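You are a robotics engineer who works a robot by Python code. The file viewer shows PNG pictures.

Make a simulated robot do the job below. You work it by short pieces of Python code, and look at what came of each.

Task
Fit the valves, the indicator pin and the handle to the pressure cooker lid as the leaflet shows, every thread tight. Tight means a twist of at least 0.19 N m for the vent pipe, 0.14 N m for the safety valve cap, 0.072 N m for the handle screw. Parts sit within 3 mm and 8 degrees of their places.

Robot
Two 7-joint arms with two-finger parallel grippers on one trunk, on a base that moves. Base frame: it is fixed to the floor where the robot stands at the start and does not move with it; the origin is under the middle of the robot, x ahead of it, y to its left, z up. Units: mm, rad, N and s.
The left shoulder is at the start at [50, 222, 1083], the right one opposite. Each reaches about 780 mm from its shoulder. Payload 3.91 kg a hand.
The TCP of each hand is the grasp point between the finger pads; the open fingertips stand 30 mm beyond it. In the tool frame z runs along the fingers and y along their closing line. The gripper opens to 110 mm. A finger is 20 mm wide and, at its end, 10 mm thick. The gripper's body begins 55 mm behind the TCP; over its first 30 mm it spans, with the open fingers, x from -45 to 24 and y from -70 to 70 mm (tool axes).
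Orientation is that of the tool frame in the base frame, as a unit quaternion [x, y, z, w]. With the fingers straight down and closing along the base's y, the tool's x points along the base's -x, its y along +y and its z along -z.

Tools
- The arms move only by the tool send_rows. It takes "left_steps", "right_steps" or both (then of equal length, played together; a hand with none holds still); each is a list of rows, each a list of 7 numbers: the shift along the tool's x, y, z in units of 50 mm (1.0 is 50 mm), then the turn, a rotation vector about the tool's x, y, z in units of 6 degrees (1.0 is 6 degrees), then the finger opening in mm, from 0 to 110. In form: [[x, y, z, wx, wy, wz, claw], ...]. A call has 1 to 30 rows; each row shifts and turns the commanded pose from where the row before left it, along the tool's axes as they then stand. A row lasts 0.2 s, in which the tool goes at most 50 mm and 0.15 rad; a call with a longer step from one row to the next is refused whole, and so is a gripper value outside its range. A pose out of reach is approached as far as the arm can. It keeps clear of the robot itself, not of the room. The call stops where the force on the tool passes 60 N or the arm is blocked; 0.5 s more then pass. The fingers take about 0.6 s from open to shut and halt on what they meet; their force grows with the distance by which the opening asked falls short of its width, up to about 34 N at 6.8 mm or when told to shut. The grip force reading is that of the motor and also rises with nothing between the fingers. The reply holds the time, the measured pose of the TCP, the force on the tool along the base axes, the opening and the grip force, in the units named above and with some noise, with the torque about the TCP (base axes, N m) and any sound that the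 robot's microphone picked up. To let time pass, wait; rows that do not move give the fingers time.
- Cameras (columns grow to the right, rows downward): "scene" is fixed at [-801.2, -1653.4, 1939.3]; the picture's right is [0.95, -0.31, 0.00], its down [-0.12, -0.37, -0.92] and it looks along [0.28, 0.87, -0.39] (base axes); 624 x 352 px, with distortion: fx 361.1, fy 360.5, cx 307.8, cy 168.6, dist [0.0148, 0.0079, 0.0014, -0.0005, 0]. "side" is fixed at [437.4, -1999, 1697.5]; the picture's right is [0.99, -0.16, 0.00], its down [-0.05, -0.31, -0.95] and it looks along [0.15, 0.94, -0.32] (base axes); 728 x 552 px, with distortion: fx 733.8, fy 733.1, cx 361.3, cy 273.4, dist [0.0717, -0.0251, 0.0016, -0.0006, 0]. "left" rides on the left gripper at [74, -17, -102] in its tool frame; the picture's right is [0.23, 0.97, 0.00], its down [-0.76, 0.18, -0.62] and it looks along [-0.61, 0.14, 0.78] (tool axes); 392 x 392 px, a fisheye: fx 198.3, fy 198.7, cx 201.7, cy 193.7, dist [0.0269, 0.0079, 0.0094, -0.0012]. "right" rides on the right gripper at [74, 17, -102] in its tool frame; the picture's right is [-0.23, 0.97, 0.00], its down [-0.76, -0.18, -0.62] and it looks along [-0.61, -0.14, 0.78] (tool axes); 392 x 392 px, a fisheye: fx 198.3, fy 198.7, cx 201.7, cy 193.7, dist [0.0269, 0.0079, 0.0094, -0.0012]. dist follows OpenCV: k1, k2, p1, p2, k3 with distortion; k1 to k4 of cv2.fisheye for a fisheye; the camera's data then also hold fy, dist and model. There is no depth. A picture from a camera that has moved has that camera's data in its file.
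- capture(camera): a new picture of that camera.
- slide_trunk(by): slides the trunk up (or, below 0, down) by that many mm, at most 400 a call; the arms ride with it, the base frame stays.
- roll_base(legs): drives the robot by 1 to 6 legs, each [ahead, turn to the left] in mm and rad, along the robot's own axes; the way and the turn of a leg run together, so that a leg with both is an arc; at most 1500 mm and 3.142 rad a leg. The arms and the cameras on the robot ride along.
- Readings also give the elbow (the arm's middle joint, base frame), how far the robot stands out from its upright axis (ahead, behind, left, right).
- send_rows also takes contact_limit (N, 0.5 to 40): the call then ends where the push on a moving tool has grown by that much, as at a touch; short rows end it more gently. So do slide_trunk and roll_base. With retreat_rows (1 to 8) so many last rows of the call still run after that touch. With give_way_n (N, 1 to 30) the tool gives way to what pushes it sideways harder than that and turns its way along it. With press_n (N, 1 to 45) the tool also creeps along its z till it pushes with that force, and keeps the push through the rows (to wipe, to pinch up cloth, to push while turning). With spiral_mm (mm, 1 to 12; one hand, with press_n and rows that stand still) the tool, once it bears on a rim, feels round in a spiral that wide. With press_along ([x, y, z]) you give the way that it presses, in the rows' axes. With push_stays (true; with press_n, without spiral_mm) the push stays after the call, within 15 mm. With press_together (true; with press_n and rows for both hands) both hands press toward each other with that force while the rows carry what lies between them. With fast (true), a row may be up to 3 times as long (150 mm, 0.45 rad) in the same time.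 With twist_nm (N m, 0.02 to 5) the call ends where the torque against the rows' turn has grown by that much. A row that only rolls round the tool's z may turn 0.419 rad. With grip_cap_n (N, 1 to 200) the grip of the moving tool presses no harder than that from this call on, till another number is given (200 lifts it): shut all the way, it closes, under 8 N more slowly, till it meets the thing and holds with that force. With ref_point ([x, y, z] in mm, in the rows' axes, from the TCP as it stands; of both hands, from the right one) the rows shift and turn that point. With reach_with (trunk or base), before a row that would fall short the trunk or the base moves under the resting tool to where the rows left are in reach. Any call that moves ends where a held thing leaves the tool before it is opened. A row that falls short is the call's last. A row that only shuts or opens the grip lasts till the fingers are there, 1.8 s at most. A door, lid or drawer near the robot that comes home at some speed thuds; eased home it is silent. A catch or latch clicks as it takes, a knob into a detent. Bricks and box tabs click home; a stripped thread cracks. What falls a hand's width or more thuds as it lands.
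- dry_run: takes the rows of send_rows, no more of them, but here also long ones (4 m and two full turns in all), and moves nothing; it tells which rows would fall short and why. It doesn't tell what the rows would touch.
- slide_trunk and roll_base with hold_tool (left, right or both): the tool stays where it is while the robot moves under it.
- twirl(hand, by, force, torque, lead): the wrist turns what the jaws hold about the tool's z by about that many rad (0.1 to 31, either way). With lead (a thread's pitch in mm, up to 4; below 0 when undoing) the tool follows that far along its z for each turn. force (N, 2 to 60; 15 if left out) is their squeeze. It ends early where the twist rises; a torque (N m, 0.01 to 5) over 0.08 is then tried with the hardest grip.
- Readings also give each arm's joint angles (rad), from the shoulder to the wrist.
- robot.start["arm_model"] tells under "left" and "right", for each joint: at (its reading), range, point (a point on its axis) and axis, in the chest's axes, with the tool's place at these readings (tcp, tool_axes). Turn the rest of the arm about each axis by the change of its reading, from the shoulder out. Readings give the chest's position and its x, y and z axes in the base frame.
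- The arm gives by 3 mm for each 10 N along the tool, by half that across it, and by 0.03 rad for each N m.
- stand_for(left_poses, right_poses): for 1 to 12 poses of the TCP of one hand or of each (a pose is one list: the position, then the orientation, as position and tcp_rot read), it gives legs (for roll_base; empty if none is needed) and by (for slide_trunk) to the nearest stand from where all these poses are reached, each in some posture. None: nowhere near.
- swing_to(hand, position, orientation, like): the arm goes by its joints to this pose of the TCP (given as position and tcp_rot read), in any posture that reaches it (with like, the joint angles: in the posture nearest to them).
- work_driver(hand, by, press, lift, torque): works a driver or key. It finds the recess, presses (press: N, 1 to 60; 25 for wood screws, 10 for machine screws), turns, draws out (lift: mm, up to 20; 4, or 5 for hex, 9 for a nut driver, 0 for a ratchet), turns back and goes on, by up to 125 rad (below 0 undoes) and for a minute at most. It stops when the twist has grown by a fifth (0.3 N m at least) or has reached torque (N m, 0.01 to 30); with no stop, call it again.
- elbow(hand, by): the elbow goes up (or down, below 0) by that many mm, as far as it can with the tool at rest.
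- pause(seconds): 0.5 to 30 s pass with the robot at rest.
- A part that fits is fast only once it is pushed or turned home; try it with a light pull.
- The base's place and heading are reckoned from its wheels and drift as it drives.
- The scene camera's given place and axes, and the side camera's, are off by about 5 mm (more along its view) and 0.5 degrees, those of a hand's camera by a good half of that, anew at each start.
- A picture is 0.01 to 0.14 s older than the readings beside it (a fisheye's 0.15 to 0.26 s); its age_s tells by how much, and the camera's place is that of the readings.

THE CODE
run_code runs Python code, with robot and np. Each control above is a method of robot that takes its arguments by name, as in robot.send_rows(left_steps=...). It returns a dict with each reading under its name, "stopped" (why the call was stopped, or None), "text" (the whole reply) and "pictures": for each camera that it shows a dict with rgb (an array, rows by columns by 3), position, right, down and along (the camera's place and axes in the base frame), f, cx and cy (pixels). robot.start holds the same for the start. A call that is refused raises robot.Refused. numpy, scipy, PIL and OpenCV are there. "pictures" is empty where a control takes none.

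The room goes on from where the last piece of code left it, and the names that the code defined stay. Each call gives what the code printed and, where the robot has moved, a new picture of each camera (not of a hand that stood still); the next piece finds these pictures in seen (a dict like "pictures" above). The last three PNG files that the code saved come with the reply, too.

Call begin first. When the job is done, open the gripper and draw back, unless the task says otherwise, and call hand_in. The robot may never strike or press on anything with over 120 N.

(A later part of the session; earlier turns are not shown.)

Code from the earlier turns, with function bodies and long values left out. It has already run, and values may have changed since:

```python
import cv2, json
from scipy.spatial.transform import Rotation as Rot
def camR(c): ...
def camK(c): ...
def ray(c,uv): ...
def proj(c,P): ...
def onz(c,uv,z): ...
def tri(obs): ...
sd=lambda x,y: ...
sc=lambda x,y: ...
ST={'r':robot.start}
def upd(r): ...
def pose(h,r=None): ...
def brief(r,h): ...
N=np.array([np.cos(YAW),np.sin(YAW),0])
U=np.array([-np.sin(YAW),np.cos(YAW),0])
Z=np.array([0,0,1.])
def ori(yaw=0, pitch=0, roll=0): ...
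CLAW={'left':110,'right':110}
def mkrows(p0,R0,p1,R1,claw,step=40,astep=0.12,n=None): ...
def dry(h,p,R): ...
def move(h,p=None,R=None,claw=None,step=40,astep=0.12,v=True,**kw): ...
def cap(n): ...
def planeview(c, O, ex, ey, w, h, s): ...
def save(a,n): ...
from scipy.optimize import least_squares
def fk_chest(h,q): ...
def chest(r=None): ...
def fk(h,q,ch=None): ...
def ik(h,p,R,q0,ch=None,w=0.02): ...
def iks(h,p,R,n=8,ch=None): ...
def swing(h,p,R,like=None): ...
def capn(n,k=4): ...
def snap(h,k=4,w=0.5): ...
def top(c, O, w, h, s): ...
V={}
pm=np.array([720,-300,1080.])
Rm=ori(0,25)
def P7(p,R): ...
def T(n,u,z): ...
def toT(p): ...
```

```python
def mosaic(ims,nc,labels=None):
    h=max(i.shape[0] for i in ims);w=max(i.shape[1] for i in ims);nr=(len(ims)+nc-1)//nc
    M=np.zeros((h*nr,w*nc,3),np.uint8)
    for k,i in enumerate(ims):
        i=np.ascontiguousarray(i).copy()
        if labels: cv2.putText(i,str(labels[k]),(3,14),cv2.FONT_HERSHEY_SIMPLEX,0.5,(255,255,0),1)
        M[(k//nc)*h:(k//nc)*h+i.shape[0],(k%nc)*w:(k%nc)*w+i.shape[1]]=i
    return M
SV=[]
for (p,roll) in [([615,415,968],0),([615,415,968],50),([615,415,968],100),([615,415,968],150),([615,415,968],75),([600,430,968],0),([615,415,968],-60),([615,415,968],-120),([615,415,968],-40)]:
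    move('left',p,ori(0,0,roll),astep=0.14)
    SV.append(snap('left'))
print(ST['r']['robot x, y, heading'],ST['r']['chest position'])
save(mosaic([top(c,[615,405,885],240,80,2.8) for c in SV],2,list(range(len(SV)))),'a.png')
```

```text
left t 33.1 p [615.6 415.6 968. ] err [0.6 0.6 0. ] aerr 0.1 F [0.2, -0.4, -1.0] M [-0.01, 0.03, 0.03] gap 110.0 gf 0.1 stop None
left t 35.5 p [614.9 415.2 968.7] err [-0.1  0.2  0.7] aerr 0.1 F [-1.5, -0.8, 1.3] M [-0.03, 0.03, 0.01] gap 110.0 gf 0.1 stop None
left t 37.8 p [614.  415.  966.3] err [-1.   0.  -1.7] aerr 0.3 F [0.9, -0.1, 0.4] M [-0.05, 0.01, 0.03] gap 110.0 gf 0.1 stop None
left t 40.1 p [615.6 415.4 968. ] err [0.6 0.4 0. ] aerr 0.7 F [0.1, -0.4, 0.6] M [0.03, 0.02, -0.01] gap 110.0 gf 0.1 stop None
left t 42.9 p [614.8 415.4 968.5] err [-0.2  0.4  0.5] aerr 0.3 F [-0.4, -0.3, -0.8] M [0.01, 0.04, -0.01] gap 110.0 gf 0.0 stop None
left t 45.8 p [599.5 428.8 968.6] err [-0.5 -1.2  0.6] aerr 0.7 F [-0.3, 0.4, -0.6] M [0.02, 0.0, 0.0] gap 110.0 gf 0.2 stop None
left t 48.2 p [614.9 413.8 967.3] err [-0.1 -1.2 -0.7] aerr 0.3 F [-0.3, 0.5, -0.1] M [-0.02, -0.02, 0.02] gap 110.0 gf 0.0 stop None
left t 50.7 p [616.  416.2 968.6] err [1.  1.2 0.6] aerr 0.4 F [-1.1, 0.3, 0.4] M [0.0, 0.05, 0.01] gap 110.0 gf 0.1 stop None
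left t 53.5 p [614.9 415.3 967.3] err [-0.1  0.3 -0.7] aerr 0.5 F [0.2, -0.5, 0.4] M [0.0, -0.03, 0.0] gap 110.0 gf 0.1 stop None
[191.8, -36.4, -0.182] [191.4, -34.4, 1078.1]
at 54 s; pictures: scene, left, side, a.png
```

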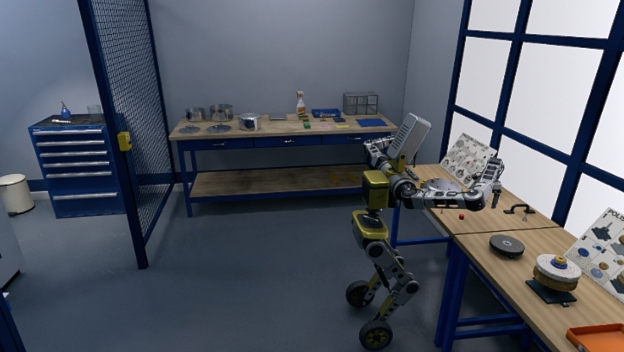

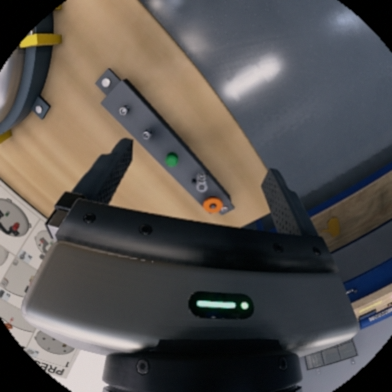

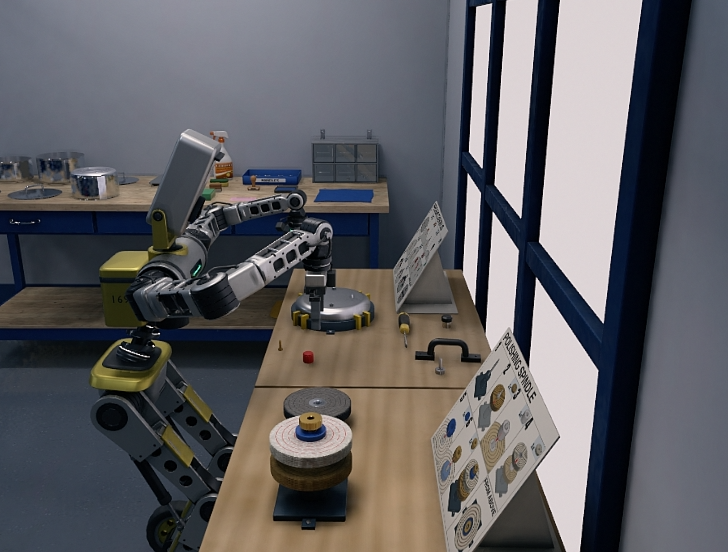

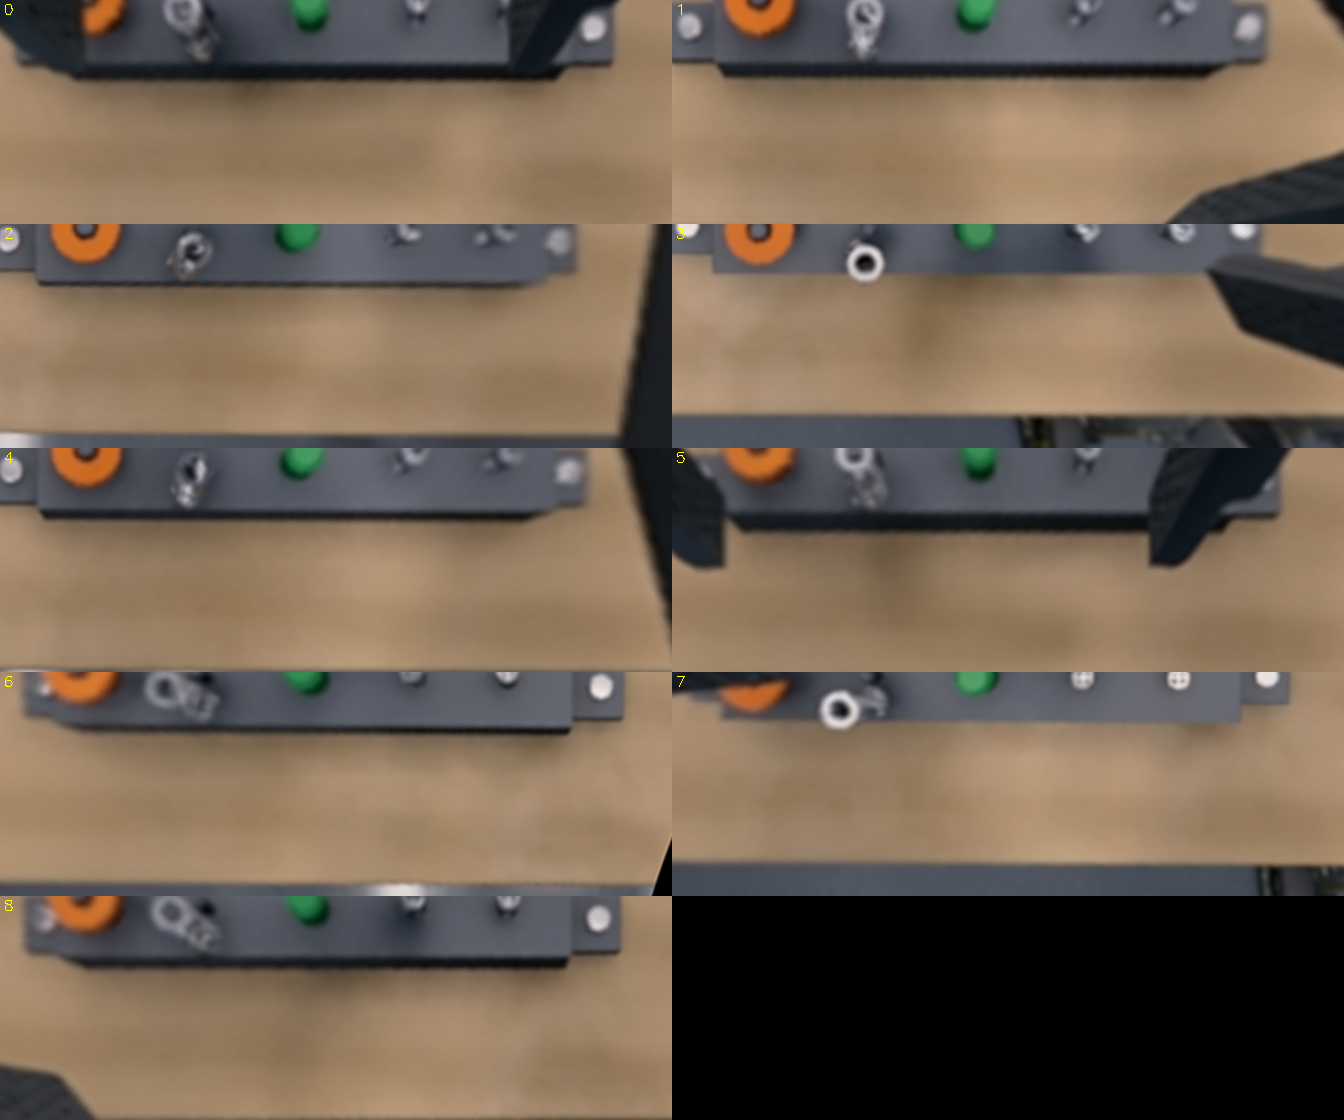

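```python
rs=[robot.capture(camera='left') for i in range(8)]
print(rs[0].keys(),rs[0]['text'])
print(np.std([r['pictures']['left']['position'] for r in rs],0),np.std([r['pictures']['left']['along'] for r in rs],0)*1000,[r.get('time') for r in rs])
rs=[robot.pause(seconds=0.5) for i in range(6)]
print(np.array([r['left_position'] for r in rs]),np.array([r['left_tcp_rot'] for r in rs])*1000,np.array([r['left_force'] for r in rs]),np.array([r['left_moment'] for r in rs]))
print(rs[-1]['text'])
OS=np.array([651.4,398.4,885])
save(mosaic([top(c,OS,240,56,5) for c in SV[:5]],1,list(range(5))),'a.png')
save(mosaic([top(c,OS,240,56,5) for c in SV[5:]],1,list(range(5,9))),'b.png')
```

```text
dict_keys(['stopped', 'text', 'taken', 'pictures']) taken
[0. 0. 0.] [0. 0. 0.] [None, None, None, None, None, None, None, None]
[[614.9 415.3 967.3]
 [614.9 415.2 967.3]
 [614.9 415.3 967.3]
 [614.9 415.3 967.3]
 [614.9 415.3 967.3]
 [614.9 415.3 967.3]] [[-256.  967.    1.    1.]
 [-256.  967.    1.    1.]
 [-256.  967.    1.    1.]
 [-256.  967.    2.    2.]
 [-256.  967.    1.    1.]
 [-256.  967.    1.    1.]] [[-0.8 -0.6  0.2]
 [ 0.6 -0.4  0.2]
 [-0.5  0.2  0.3]
 [ 0.6  0.4  0.6]
 [ 0.3 -0.6 -0.6]
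 [-0.9 -0.3  0.1]] [[-0.01  0.01 -0.02]
 [ 0.    0.01  0.01]
 [ 0.    0.   -0.03]
 [-0.01  0.01  0.02]
 [ 0.    0.   -0.02]
 [ 0.02 -0.01 -0.03]]
time: 57.1
left_position: [614.9, 415.3, 967.3]
left_tcp_rot: [-0.256, 0.967, 0.001, 0.001]
left_force: [-0.9, -0.3, 0.1]
left_mean force: [-0.06, -0.09, -0.02]
left_moment: [0.02, -0.01, -0.03]
left_finger_gap: 110.0
left_gripper_force: 0.1
left_joint angles: [1.241, 1.627, -0.995, 1.7, 1.616, -1.812, 0.782]
left_elbow: [339.1, 465.0, 1088.6]
right_position: [599.9, -349.2, 1060.3]
right_tcp_rot: [0.091, 0.996, -0.002, 0.0]
right_force: [0.0, 0.0, -0.6]
right_mean force: [0.16, 0.41, -0.43]
right_moment: [0.0, 0.01, 0.0]
right_finger_gap: 109.7
right_gripper_force: 0.1
right_joint angles: [1.944, 0.801, -1.529, 1.573, 1.836, -1.878, 0.817]
right_elbow: [366.3, -497.8, 1156.4]
trunk travel left (down, up): [-319.0, 163.0]
robot x, y, heading: [191.8, -36.4, -0.182]
stands out: [505.0, 293.0, 578.0, 486.0]
chest position: [191.5, -34.4, 1078.1]
chest axes: [[0.9838, -0.1793, 0.0], [0.1793, 0.9838, 0.0], [0.0, 0.0, 1.0]]
at 57 s; pictures: scene, side, a.png, b.png
```

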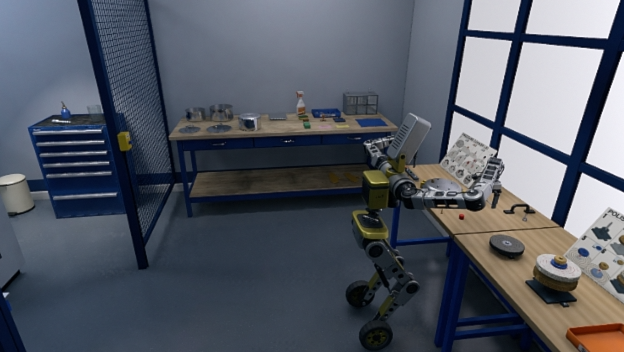

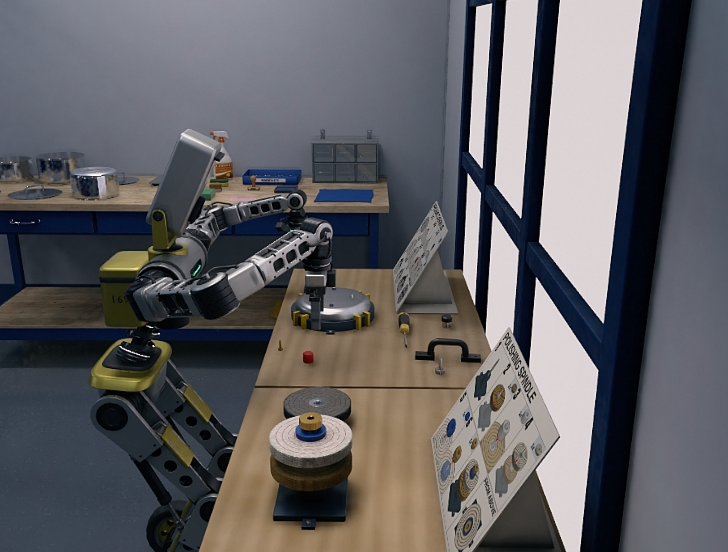

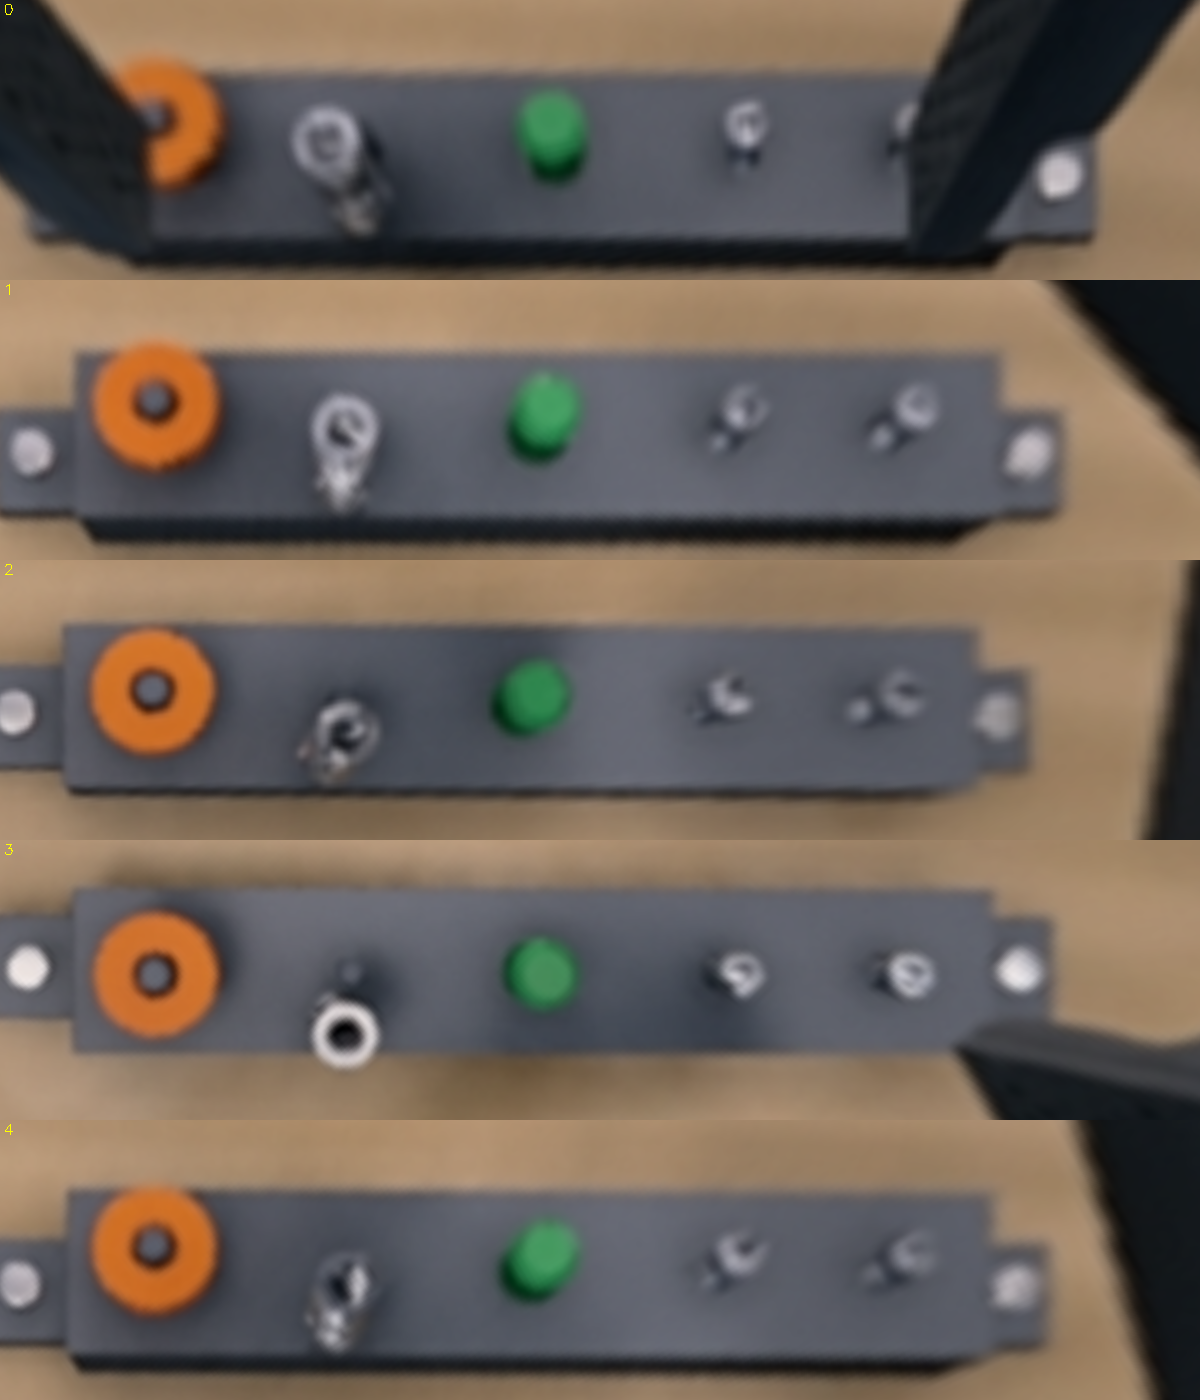

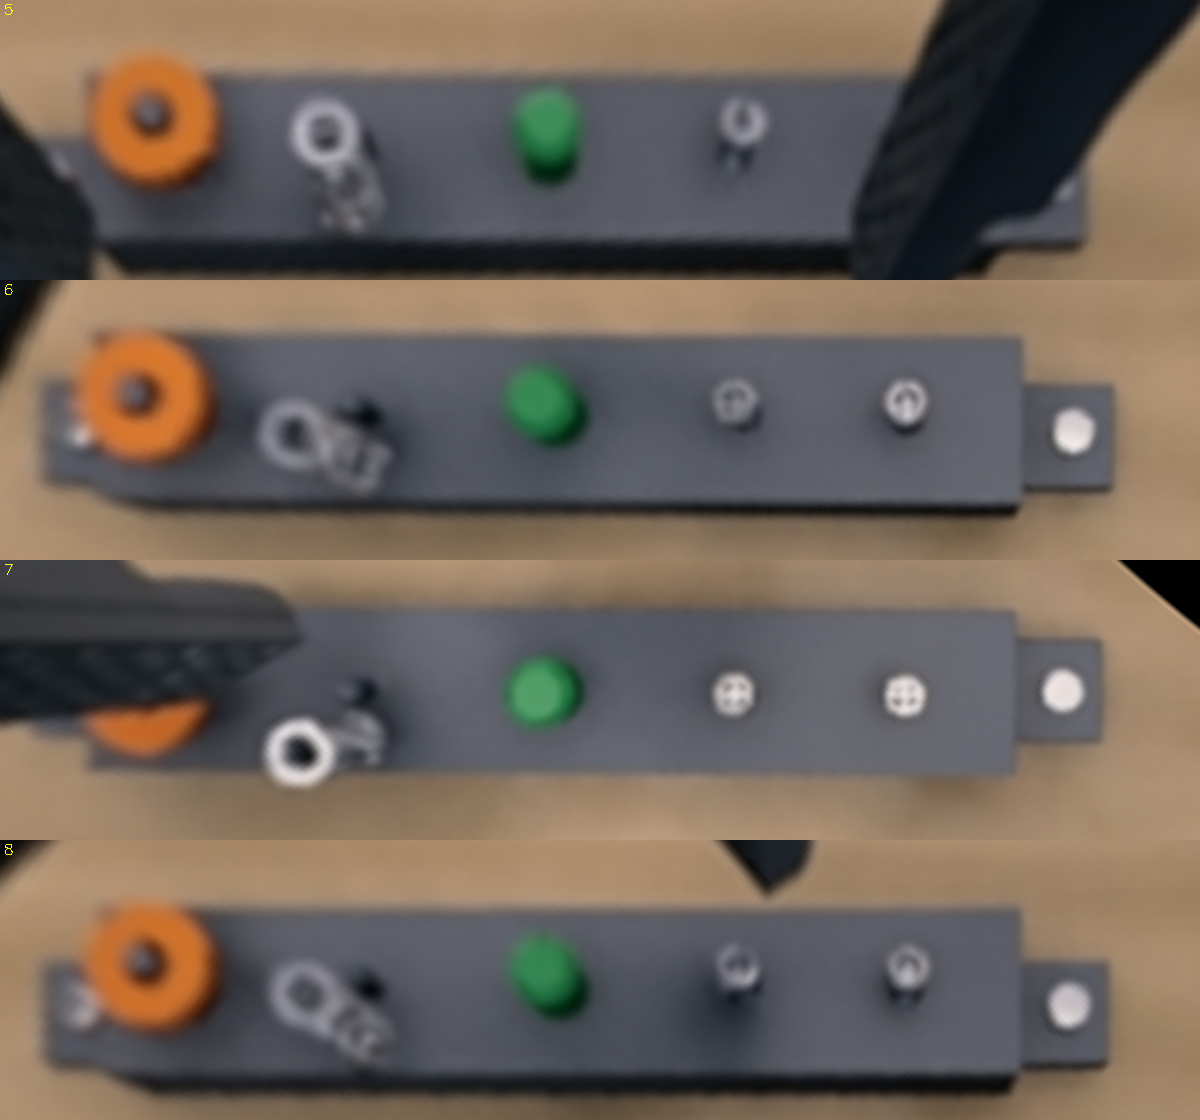

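```python
def top2uv(c,O,w,h,s,xy):
    P=np.array(O,float)-U*((xy[0]+.5)/s-w/2)-N*((xy[1]+.5)/s-h/2);return proj(c,P)
picks=[
dict(green=(552,126),s1=(746,125),mR=(1059,173),spr=(327,141),peg=(152,117)),
dict(peg=(155,120),green=(547,127),s1=(745,127),s2=(917,126),mR=(1029,173),mL=(31,172),spr=(345,148),FL=(75,72),FR=(1001,73),NL=(77,236),NR=(1001,237)),
dict(peg=(152,130),green=(537,134),s1=(731,134),s2=(903,132),mR=(997,155),mL=(14,151),FL=(63,65),FR=(978,68),NL=(65,229),NR=(978,230)),
dict(peg=(156,135),green=(543,135),s1=(741,135),s2=(911,135),mR=(1019,129),mL=(27,127),spr=(345,194),FL=(73,48),FR=(993,52),NL=(73,212)),
dict(peg=(153,126),green=(547,133),s1=(741,132),s2=(912,131),mR=(1014,167),mL=(18,164),FL=(67,70),FR=(994,73),NL=(69,234),NR=(994,236)),
dict(peg=(150,114),green=(547,122),s1=(743,122),spr=(325,132)),
dict(peg=(135,114),green=(539,119),s1=(734,121),s2=(905,121),mR=(1073,150),spr=(295,154),FR=(1022,58),NR=(1022,223)),
dict(green=(539,132),s1=(733,134),s2=(904,135),mR=(1062,131),spr=(299,191),FR=(1016,51),NR=(1016,214),NL=(88,210)),
dict(peg=(144,120),green=(543,128),s1=(738,127),s2=(908,127),mR=(1069,165),spr=(302,153),FR=(1021,69),NR=(1021,233))]
OBS={'left':[],'right':[]}
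for c,pk in zip(SV,picks):
    for n,xy in pk.items(): OBS['left'].append((c,n,top2uv(c,OS,240,56,5,xy)))
CAL={'left':np.zeros(6),'right':np.zeros(6)}
def fix(c,x=None):
    # apply mount correction (in camera axes): shift x[:3] mm, turn x[3:] deg
    if x is None:x=CAL[c['h']]
    c0=c.get('raw',c);Rc=camR(c0)
    R2=Rot.from_rotvec(np.radians(x[3:])).as_matrix()@Rc
    d=dict(c0);d['raw']=c0;d['position']=c0['position']+x[:3]@Rc;d['right'],d['down'],d['along']=R2
    return d
def bundle(h,obs,prior=True):
    names=sorted({n for c,n,uv in obs})
    P0=np.array([tri([(fix(c),uv) for c,n,uv in obs if n==k])[0] for k in names])
    cams={id(c):c for c,n,uv in obs}
    def f(x):
        P=x[6:].reshape(-1,3);fc={k:fix(c,x[:6]) for k,c in cams.items()}
        r=[proj(fc[id(c)],P[names.index(n)])-uv for c,n,uv in obs]
        return np.r_[np.ravel(r)/0.4,x[:3]/2.5,x[3:6]/0.3]
    s=least_squares(f,np.r_[CAL[h],P0.ravel()],loss='soft_l1')
    cov=np.linalg.inv(s.jac.T@s.jac)
    print('cal',s.x[:6],'+-',np.sqrt(np.diag(cov))[:6],'rms px',np.sqrt(np.mean((s.fun[:-6]*0.4)**2)),'before',np.sqrt(np.mean((f(np.r_[CAL[h],P0.ravel()])[:-6]*0.4)**2)))
    res=s.fun[:-6].reshape(-1,2)*0.4
    for k,c in cams.items():print('  view res',res[[i for i,o in enumerate(obs) if id(o[0])==k]].mean(0),end='')
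    print()
    PP=dict(zip(names,s.x[6:].reshape(-1,3)))
    for n in names:print(n,PP[n],toT(PP[n]))
    return s.x[:6],PP
x,PP=bundle('left',OBS['left'])
print(np.abs(rs[0]['pictures']['left']['rgb'].astype(int)-rs[1]['pictures']['left']['rgb']).mean() if 'left' in rs[0]['pictures'] else '', np.abs(cap('left')['rgb'].astype(int)-cap('left')['rgb']).mean())
```

```text
cal [-0.47  0.31 -0.68  0.12 -0.23 -0.21] +- [0.74 1.85 2.16 0.16 0.26 0.31] rms px 0.5342204346197971 before 0.6815150582514143
  view res [0.89 0.11]  view res [-0.05 -0.28]  view res [0.03 1.19]  view res [-0.42 -0.23]  view res [-0.01  0.31]  view res [ 0.16 -0.24]  view res [ 0.82 -0.44]  view res [-0.25 -0.31]  view res [-0.2   0.37]
FL [688.6  500.91 878.53] [ 94.22 870.84 878.53]
FR [653.53 311.82 878.91] [ 93.57 678.53 878.91]
NL [655.03 506.76 878.47] [ 60.14 870.59 878.47]
NR [620.17 317.84 878.61] [ 59.67 678.48 878.61]
green [654.76 409.18 888.11] [ 77.35 774.54 888.11]
mL [674.64 515.45 870.41] [ 77.88 882.65 870.41]
mR [635.18 303.33 871.07] [ 77.03 666.9  871.07]
peg [668.91 484.96 890.72] [ 77.7  851.63 890.72]
s1 [647.69 371.17 888.63] [ 77.19 735.88 888.63]
s2 [641.62 338.43 888.99] [ 77.08 702.58 888.99]
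spr [651.96 450.34 900.49] [ 67.22 814.54 900.49]
 11.751002186588922
at 57 s; pictures: none, as the robot has not moved
```

```python
CAL['left']=x
def snap(h,k=8,w=0.5):
    r=upd(robot.pause(seconds=w))
    cs=[cap(h) for i in range(k)]
    c=dict(cs[-1]);c['rgb']=np.mean([x['rgb'] for x in cs],0).round().astype(np.uint8)
    c['h']=h;c['gap']=r[h+'_finger_gap']
    # tool pose from the camera data (finer rounding than the quaternion)
    c['tp']=np.array(r[h+'_position'],float);c['tR']=Rot.from_quat(r[h+'_tcp_rot'])
    return c
def grip(h,g,n=1,v=True,**kw):
    CLAW[h]=g
    r=upd(robot.send_rows(**{h+'_steps':[[0,0,0,0,0,0,g]]*n},**kw))
    if v:brief(r,h)
    return r
def zoom(c,uv,r=40,s=8,pts=None,gam=1.0,lines=None):
    u0,v0=int(round(uv[0]))-r,int(round(uv[1]))-r
    M=np.array([[s,0,-u0*s+(s-1)/2],[0,s,-v0*s+(s-1)/2]],float)
    im=cv2.warpAffine(c['rgb'],M,(2*r*s,2*r*s),flags=cv2.INTER_CUBIC)
    if gam!=1: im=(255*(im/255.)**gam).astype(np.uint8)
    f=lambda p:tuple(np.round((M@np.r_[p,1])*16).astype(int))
    if pts is not None:
        for p in pts:cv2.circle(im,f(p),2*16,(255,0,0),-1,cv2.LINE_AA,4)
    if lines is not None:
        for L in lines:
            for a,b in zip(L[:-1],L[1:]):cv2.line(im,f(a),f(b),(255,0,0),1,cv2.LINE_AA,4)
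    return im
def toolP(c,P): return c['tp']+c['tR'].apply(P)
def fingerlines(c):
    g=c['gap']/2;out=[]
    for sg in [-1,1]:
        out.append(proj(c,toolP(c,np.array([[10,sg*g,z] for z in np.linspace(-20,30,8)]+[[-10,sg*g,z] for z in np.linspace(30,-20,8)]))))
    return out
move('left',[540,400,1000],ori(0,0,0),astep=0.14)
FV=[]
for g in [80,40,20,8,0]:
    grip('left',g,v=False);c=fix(snap('left'));FV.append(c);print(c['gap'])
save(mosaic([zoom(c,(200,165),65,5,gam=0.6,lines=fingerlines(c)) for c in FV[:4]],2),'a.png')
save(mosaic([zoom(c,(200,165),35,9,gam=0.6) for c in FV[1:]],2),'b.png')
```

```text
left t 58.4 p [ 538.1  399.5 1000.7] err [-1.9 -0.5  0.7] aerr 0.4 F [-0.1, -0.3, 0.6] M [0.01, 0.0, -0.01] gap 110.0 gf 0.1 stop None
80.0
40.1
19.9
8.1
0.0
at 64 s; pictures: scene, left, side, a.png, b.png
```

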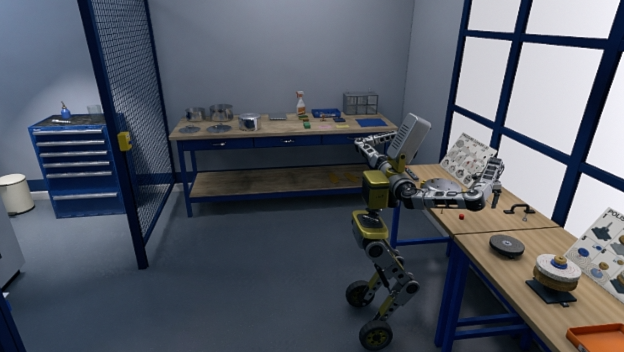

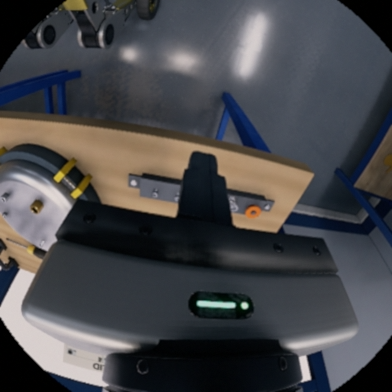

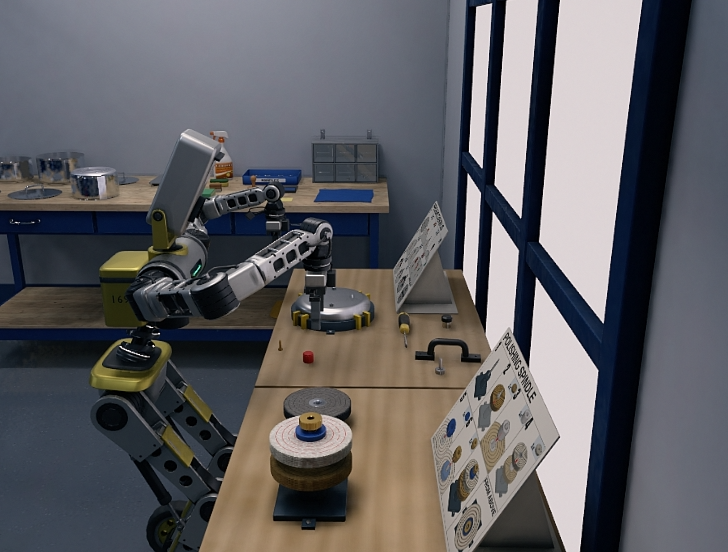

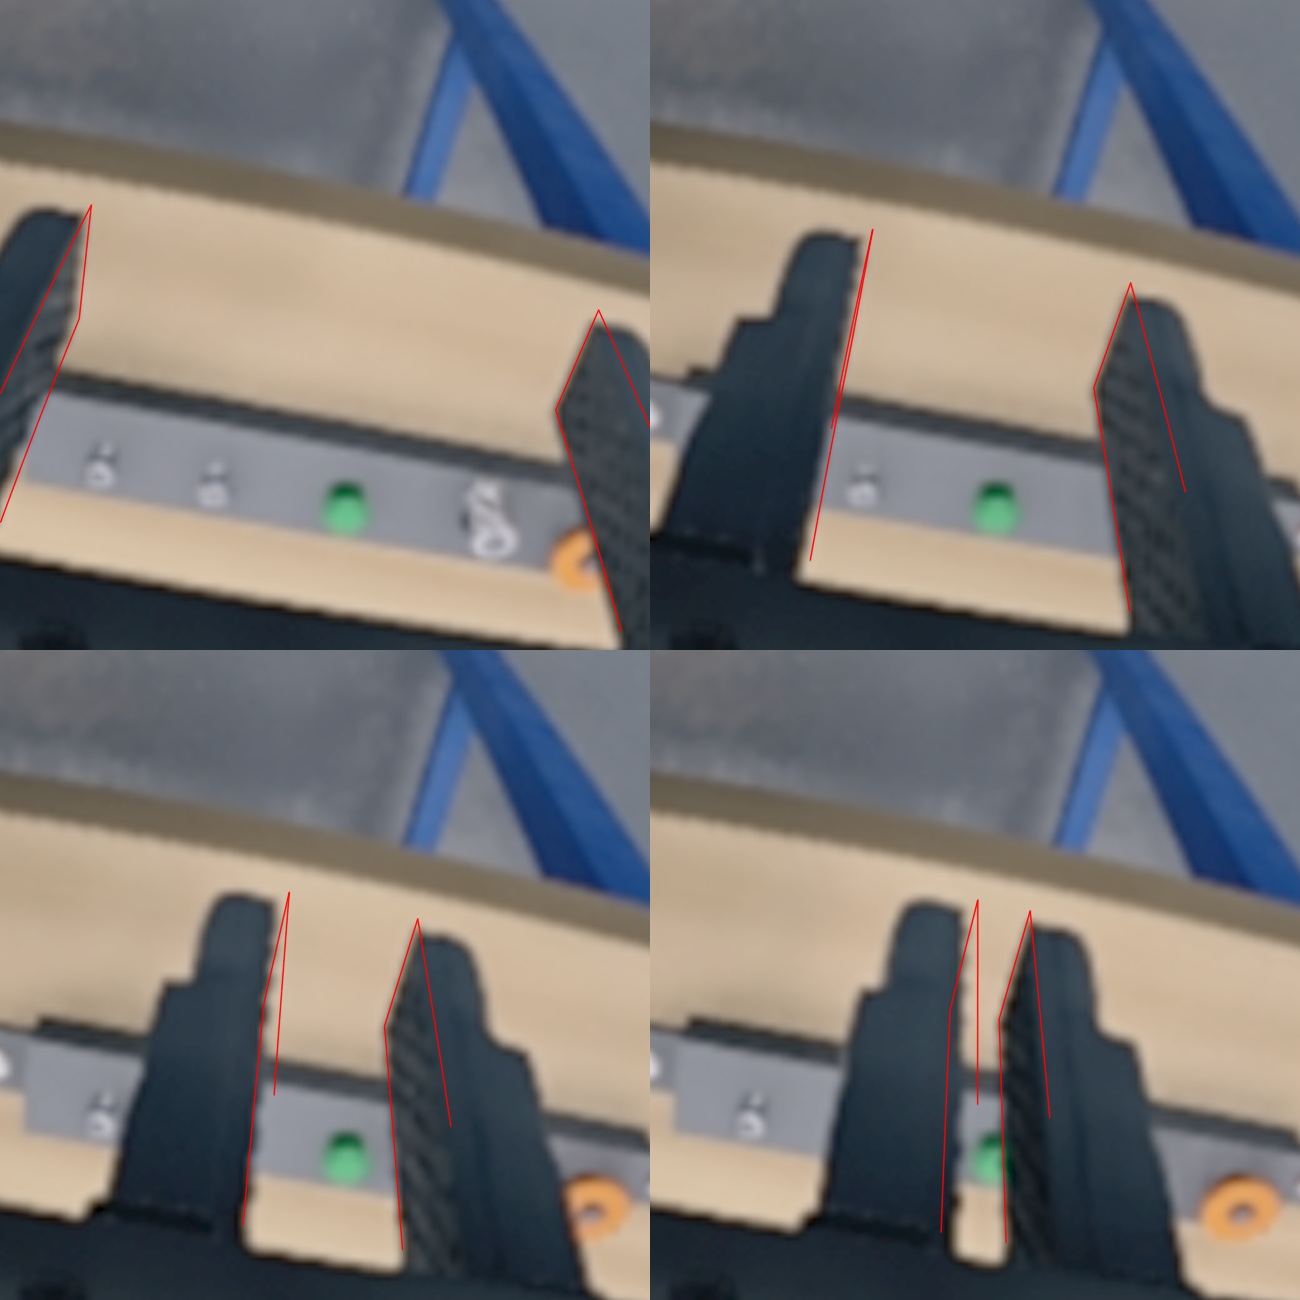

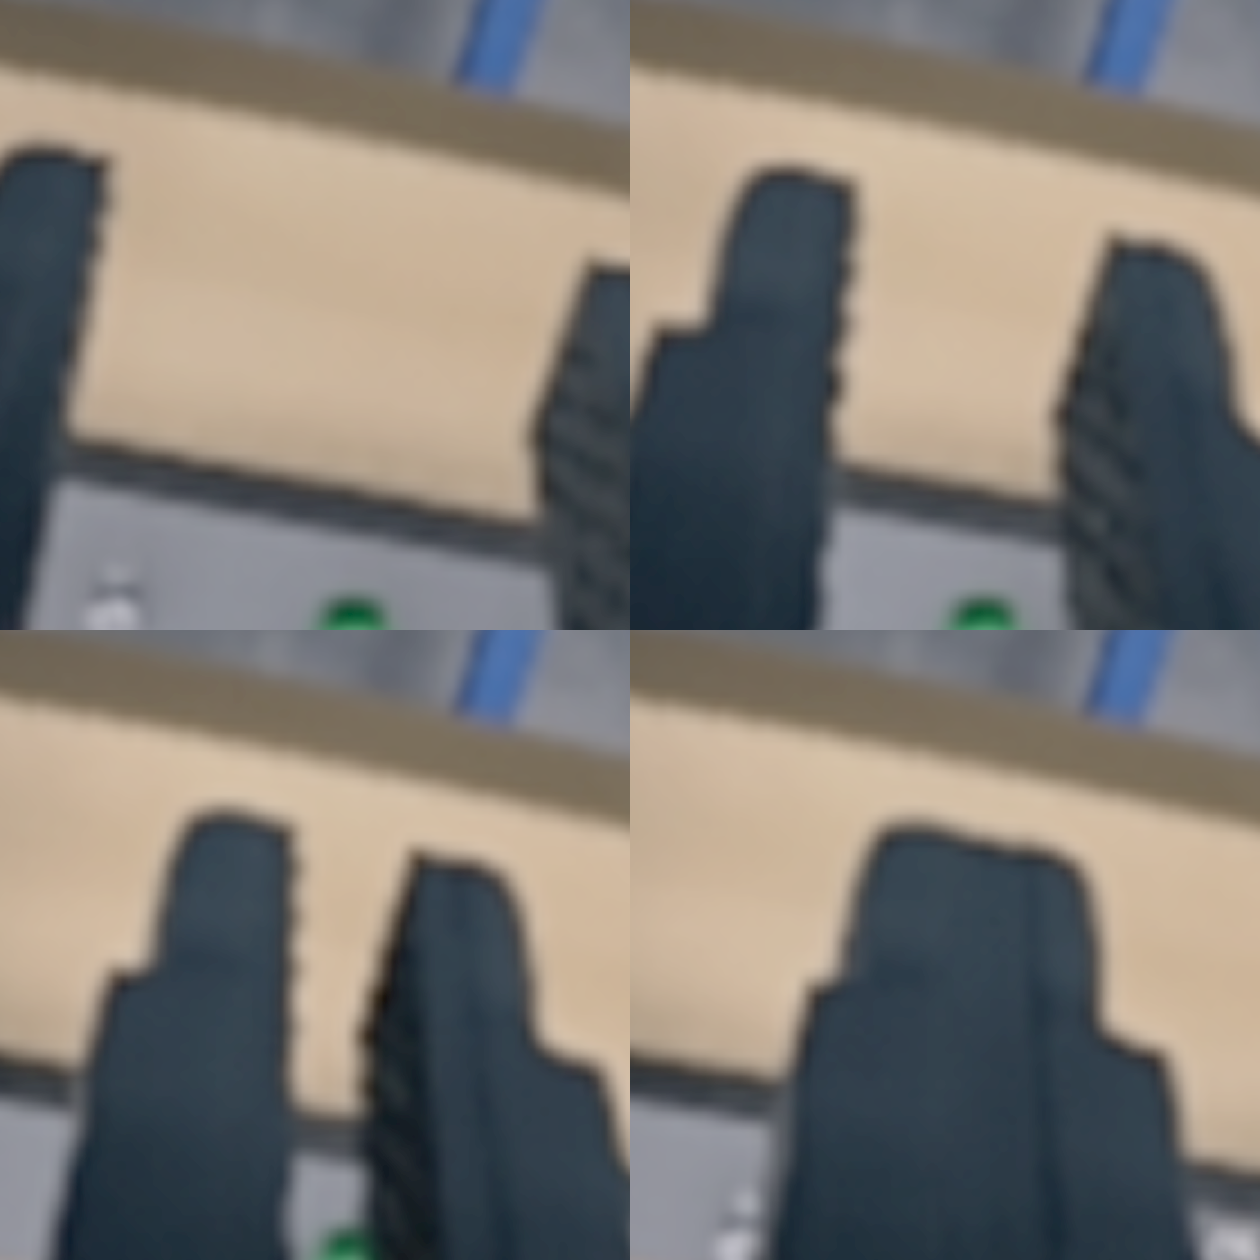

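```python
c=SV[0]
save(mosaic([zoom(c,(132,150),25,12,gam=0.6),zoom(c,(266,176),25,12,gam=0.6),zoom(SV[3],(132,150),25,12,gam=0.6),zoom(SV[3],(266,176),25,12,gam=0.6)],2),'a.png')
move('left',[630,405,945],ori(0,0,0),claw=50)
def blob(c,uv,col,r=12):
    u,v=int(uv[0]),int(uv[1]);a=c['rgb'][v-r:v+r+1,u-r:u+r+1].astype(float)
    w=np.clip((a[...,1]-a[...,0])/(a[...,1]+a[...,0]+20)-0.08,0,0.2)
    yy,xx=np.mgrid[v-r:v+r+1,u-r:u+r+1];return np.array([(w*xx).sum(),(w*yy).sum()])/w.sum()
prev=None
for st in [(0,0,0),(0,0,0),(1,0,0),(1,0,0),(-1,0,0),(0,0.5,0),(0,0.5,0),(0,-1,0),(0,3,0),(0,-3,0),(5,0,0),(-5,0,0)]:
    upd(robot.send_rows(left_steps=[[st[0]/50,st[1]/50,st[2]/50,0,0,0,50]]))
    p_a=pose('left')[0]
    c=fix(snap('left',4));uv=blob(c,proj(c,PP['green']-[0,0,3]),0)
    g=onz(c,uv,885);rel=c['tR'].inv().apply(g-c['tp'])
    if prev is not None:print(st,'read',c['tR'].inv().apply(c['tp']-prev[0]),'settle',c['tp']-p_a,'seen',prev[1]-rel,'abs',g)
    prev=(c['tp'],rel)
```

```text
left t 65.0 p [629.9 404.  943.5] err [-0.1 -1.  -1.5] aerr 0.5 F [0.3, 0.6, -0.1] M [0.05, -0.03, 0.01] gap 49.7 gf 0.1 stop None
(0, 0, 0) read [ 0.02  0.1  -0.  ] settle [0. 0. 0.] seen [-0.01  0.04 -0.  ] abs [653.24 406.86 885.  ]
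(1, 0, 0) read [ 0.05  0.8  -1.5 ] settle [ 0.1 -0.1  0. ] seen [-0.57 -1.03 -1.5 ] abs [652.96 408.77 885.  ]
(1, 0, 0) read [1.11 0.   0.8 ] settle [-0.1  0.2  0. ] seen [2.51 0.76 0.81] abs [654.2  407.73 885.  ]
(-1, 0, 0) read [-0.84  0.97  0.29] settle [0.  0.  0.2] seen [-0.86 -0.9   0.3 ] abs [654.52 409.57 885.  ]
(0, 0.5, 0) read [ 0.47 -0.8  -0.2 ] settle [ 0.1 -0.1  0. ] seen [ 0.63  0.23 -0.2 ] abs [654.5  408.54 885.  ]
(0, 0.5, 0) read [0. 0. 0.] settle [0.  0.  0.1] seen [ 0.06 -0.02  0.  ] abs [654.56 408.54 885.  ]
(0, -1, 0) read [ 0.1  -0.02  0.  ] settle [-0.1  0.   0. ] seen [ 0.03 -0.01  0.  ] abs [654.49 408.54 885.  ]
(0, 3, 0) read [-0.47  3.03  0.59] settle [ 0.1 -0.1 -0.1] seen [-1.75  3.06  0.59] abs [653.23 408.75 885.  ]
(0, -3, 0) read [ 1.67 -3.15 -0.99] settle [-0.1  0.1  0. ] seen [ 1.94 -2.91 -0.99] abs [653.46 408.47 885.  ]
(5, 0, 0) read [ 3.84 -0.7  -0.28] settle [-0.2  0.1  0.2] seen [ 5.06 -0.66 -0.28] abs [654.65 408.2  885.  ]
(-5, 0, 0) read [-4.63  1.35  0.28] settle [ 0.  -0.1  0. ] seen [-4.91  0.63  0.28] abs [654.51 408.96 885.  ]
at 76 s; pictures: scene, left, side, a.png
```

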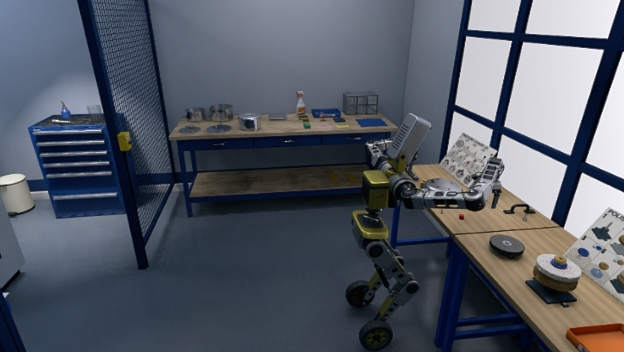

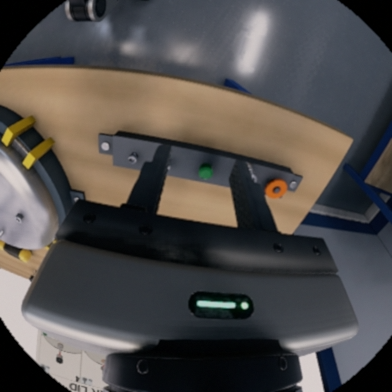

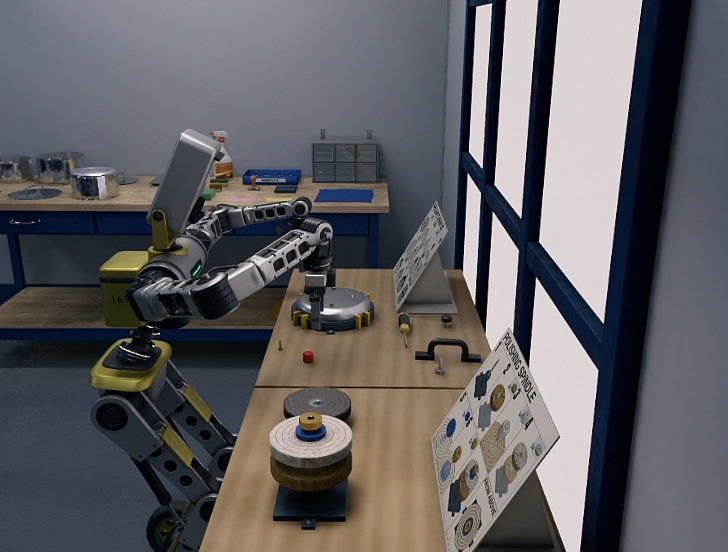

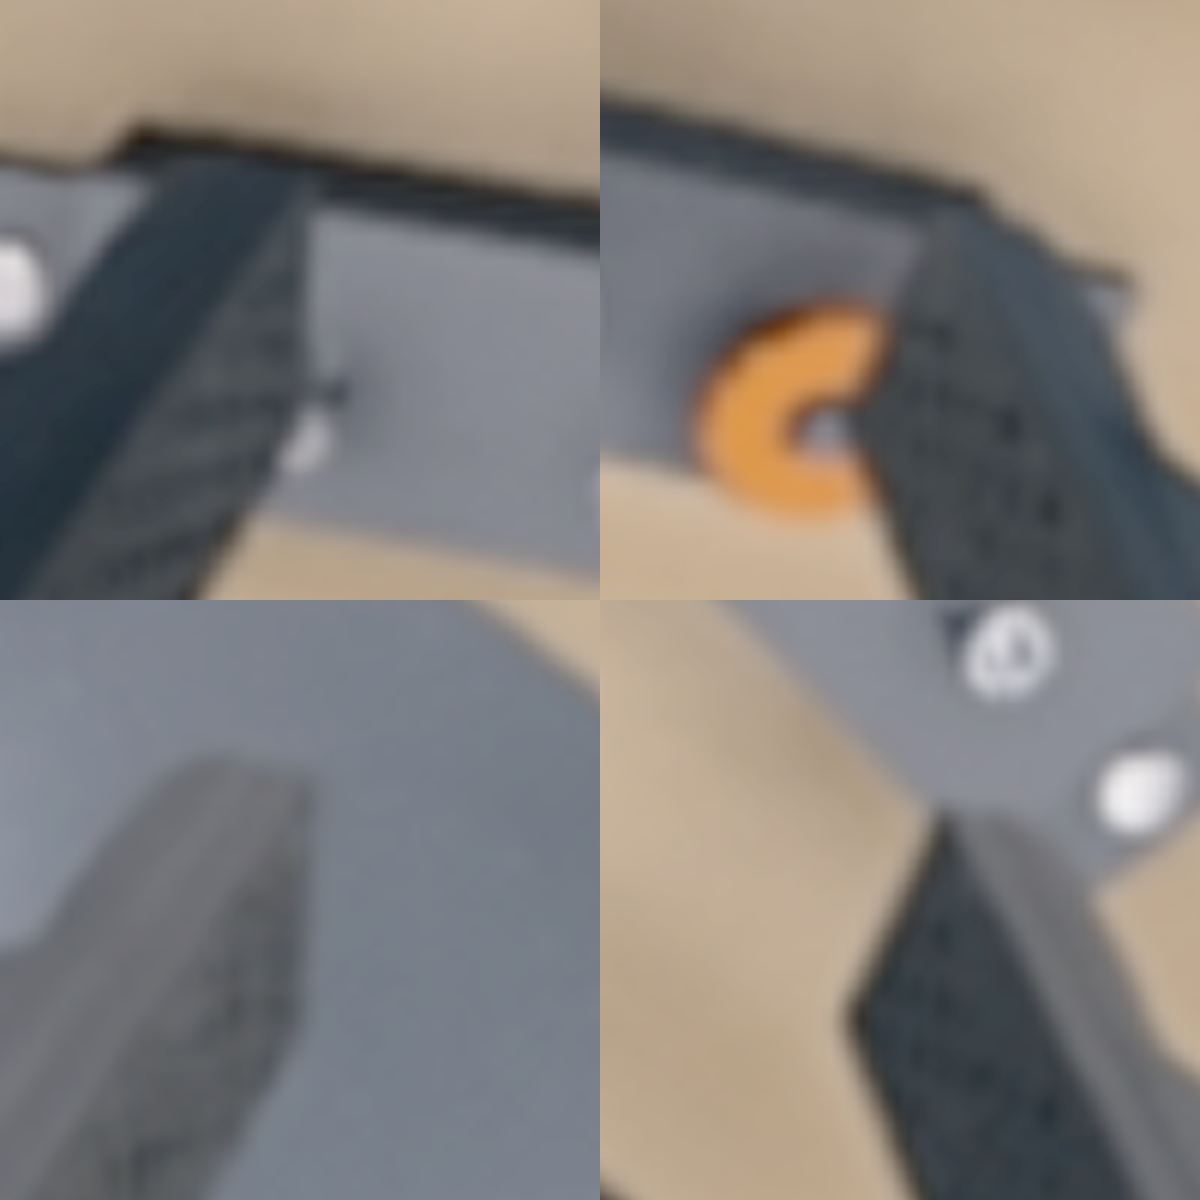

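```python
def gray(c): 
    g=cv2.cvtColor(c['rgb'],cv2.COLOR_RGB2GRAY);return g
ref=fix(snap('left',12))
F0=np.array([(105,146),(133,157),(205,171),(276,188),(292,185),(99,135),(99,152),(118,132),(301,177),(20,125),(38,152),(12,140),(25,166),(47,142),(21,217),(83,193),(352,139),(25,256),(113,165)],np.float32)
Fz=np.array([871,888,885,889,871,870,870,878,870,890,890,895,895,870,905,870,866,880,878.])
FP=np.array([onz(ref,u,z) for u,z in zip(F0,Fz)])
def truemove(c):
    up=lambda c:cv2.resize(gray(c),None,fx=2,fy=2,interpolation=cv2.INTER_CUBIC)
    p1,st,er=cv2.calcOpticalFlowPyrLK(up(ref),up(c),F0*2+.5,None,winSize=(21,21),maxLevel=2)
    p1=(p1-.5)/2
    def f(x):
        Rm=Rot.from_rotvec(np.radians(x[3:]));P=Rm.inv().apply(FP-ref['tp']-x[:3])+ref['tp']
        return (proj(ref,P)-p1).ravel()
    s=least_squares(f,np.zeros(6),loss='soft_l1',f_scale=0.1)
    return ref['tR'].inv().apply(s.x[:3]),ref['tR'].inv().apply(s.x[3:]),np.sqrt(np.median(s.fun**2))
cum=np.zeros(3)
for st,n,kw in [((0,0,0),1,{}),((0,0,-2),1,{}),((0,0,2),1,{}),((0,0,-2),1,{}),((0,0,2),1,{}),((0,0,-.3),6,{}),((0,0,.3),6,{}),((0.3,0,0),1,{}),((0.3,0,0),1,{}),((0.3,0,0),1,{}),((0.3,0,0),1,{}),((0.3,0,0),1,{}),((0,0.5,0),1,{}),((0,0.5,0),1,{}),((0,0.5,0),1,{}),((0,0.5,0),1,{}),((0,0,-3),1,dict(contact_limit=5)),((0,0,3),1,dict(contact_limit=5)),((0,0,0),1,{}),((0,0,0),1,{})]:
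    upd(robot.send_rows(left_steps=[[st[0]/50,st[1]/50,st[2]/50,0,0,0,50]]*n,**kw));cum+=np.array(st)*n
    c=fix(snap('left',6));t,a,e=truemove(c)
    print(st,n,'cmd',cum,'true',t,a,'%.2f'%e,'read',ref['tR'].inv().apply(c['tp']-ref['tp']),np.degrees((ref['tR'].inv()*c['tR']).as_rotvec()))
```

```text
(0, 0, 0) 1 cmd [0. 0. 0.] true [-0.07  0.12  0.09] [0.03 0.04 0.01] 0.07 read [-0.   0.   0.1] [0. 0. 0.]
(0, 0, -2) 1 cmd [ 0.  0. -2.] true [-0.23  1.25 -1.78] [0.1  0.08 0.03] 0.10 read [-1.18 -0.4  -1.6 ] [0. 0. 0.]
(0, 0, 2) 1 cmd [0. 0. 0.] true [-0.2   0.96  0.15] [0.02 0.02 0.02] 0.07 read [-0.91 -0.55 -1.4 ] [0. 0. 0.]
(0, 0, -2) 1 cmd [ 0.  0. -2.] true [-0.09  1.06 -1.82] [ 0.05 -0.02  0.01] 0.06 read [-0.86  0.26 -1.1 ] [0. 0. 0.]
(0, 0, 2) 1 cmd [0. 0. 0.] true [-0.17  0.98  0.05] [0.03 0.05 0.01] 0.05 read [-0.78 -0.36  0.8 ] [0. 0. 0.]
(0, 0, -0.3) 6 cmd [ 0.   0.  -1.8] true [-0.02  1.15 -1.93] [ 0.05 -0.01  0.01] 0.09 read [-0.74 -0.79 -3.1 ] [0. 0. 0.]
(0, 0, 0.3) 6 cmd [0. 0. 0.] true [-0.67  1.15 -0.4 ] [0.05 0.06 0.02] 0.08 read [-1.18 -0.9  -0.1 ] [0. 0. 0.]
(0.3, 0, 0) 1 cmd [0.3 0.  0. ] true [-0.7   1.02 -0.44] [0.05 0.05 0.02] 0.04 read [-1.2 -1.  -0. ] [0. 0. 0.]
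(0.3, 0, 0) 1 cmd [0.6 0.  0. ] true [ 0.26  1.13 -0.34] [0.04 0.06 0.02] 0.08 read [ 0.02 -1.02 -0.3 ] [0. 0. 0.]
(0.3, 0, 0) 1 cmd [0.9 0.  0. ] true [ 0.32  1.15 -0.35] [0.03 0.03 0.01] 0.06 read [ 0.04 -0.92 -0.3 ] [0. 0. 0.]
(0.3, 0, 0) 1 cmd [1.2 0.  0. ] true [ 0.29  1.1  -0.42] [0.03 0.04 0.01] 0.06 read [ 0.02 -1.02 -0.3 ] [0. 0. 0.]
(0.3, 0, 0) 1 cmd [1.5 0.  0. ] true [ 1.2   1.23 -0.33] [0.03 0.03 0.04] 0.08 read [0.92 0.04 0.1 ] [0. 0. 0.]
(0, 0.5, 0) 1 cmd [1.5 0.5 0. ] true [ 1.25  1.33 -0.4 ] [0.02 0.02 0.03] 0.07 read [0.94 0.13 0.1 ] [0. 0. 0.]
(0, 0.5, 0) 1 cmd [1.5 1.  0. ] true [ 1.17  1.38 -0.38] [0.05 0.06 0.05] 0.10 read [0.94 0.13 0.  ] [0. 0. 0.]
(0, 0.5, 0) 1 cmd [1.5 1.5 0. ] true [ 1.19  2.2  -0.47] [-0.02 -0.04 -0.  ] 0.06 read [ 0.84  1.27 -0.4 ] [0. 0. 0.]
(0, 0.5, 0) 1 cmd [1.5 2.  0. ] true [ 0.96  3.05 -0.36] [-0.01 -0.01  0.01] 0.07 read [ 0.21  1.69 -0.8 ] [0. 0. 0.]
(0, 0, -3) 1 cmd [ 1.5  2.  -3. ] true [ 0.94  3.18 -3.38] [0.1  0.04 0.01] 0.11 read [ 0.44  2.35 -3.8 ] [0. 0. 0.]
(0, 0, 3) 1 cmd [1.5 2.  0. ] true [0.73 2.9  0.21] [-0.    0.    0.02] 0.07 read [ 0.21  1.69 -0.8 ] [0. 0. 0.]
(0, 0, 0) 1 cmd [1.5 2.  0. ] true [0.8  2.85 0.02] [-0.01 -0.03 -0.01] 0.05 read [ 0.23  1.79 -0.9 ] [0. 0. 0.]
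(0, 0, 0) 1 cmd [1.5 2.  0. ] true [0.77 2.87 0.09] [-0.02 -0.03  0.  ] 0.04 read [ 0.23  1.79 -0.9 ] [0. 0. 0.]
at 97 s; pictures: scene, left, side
```

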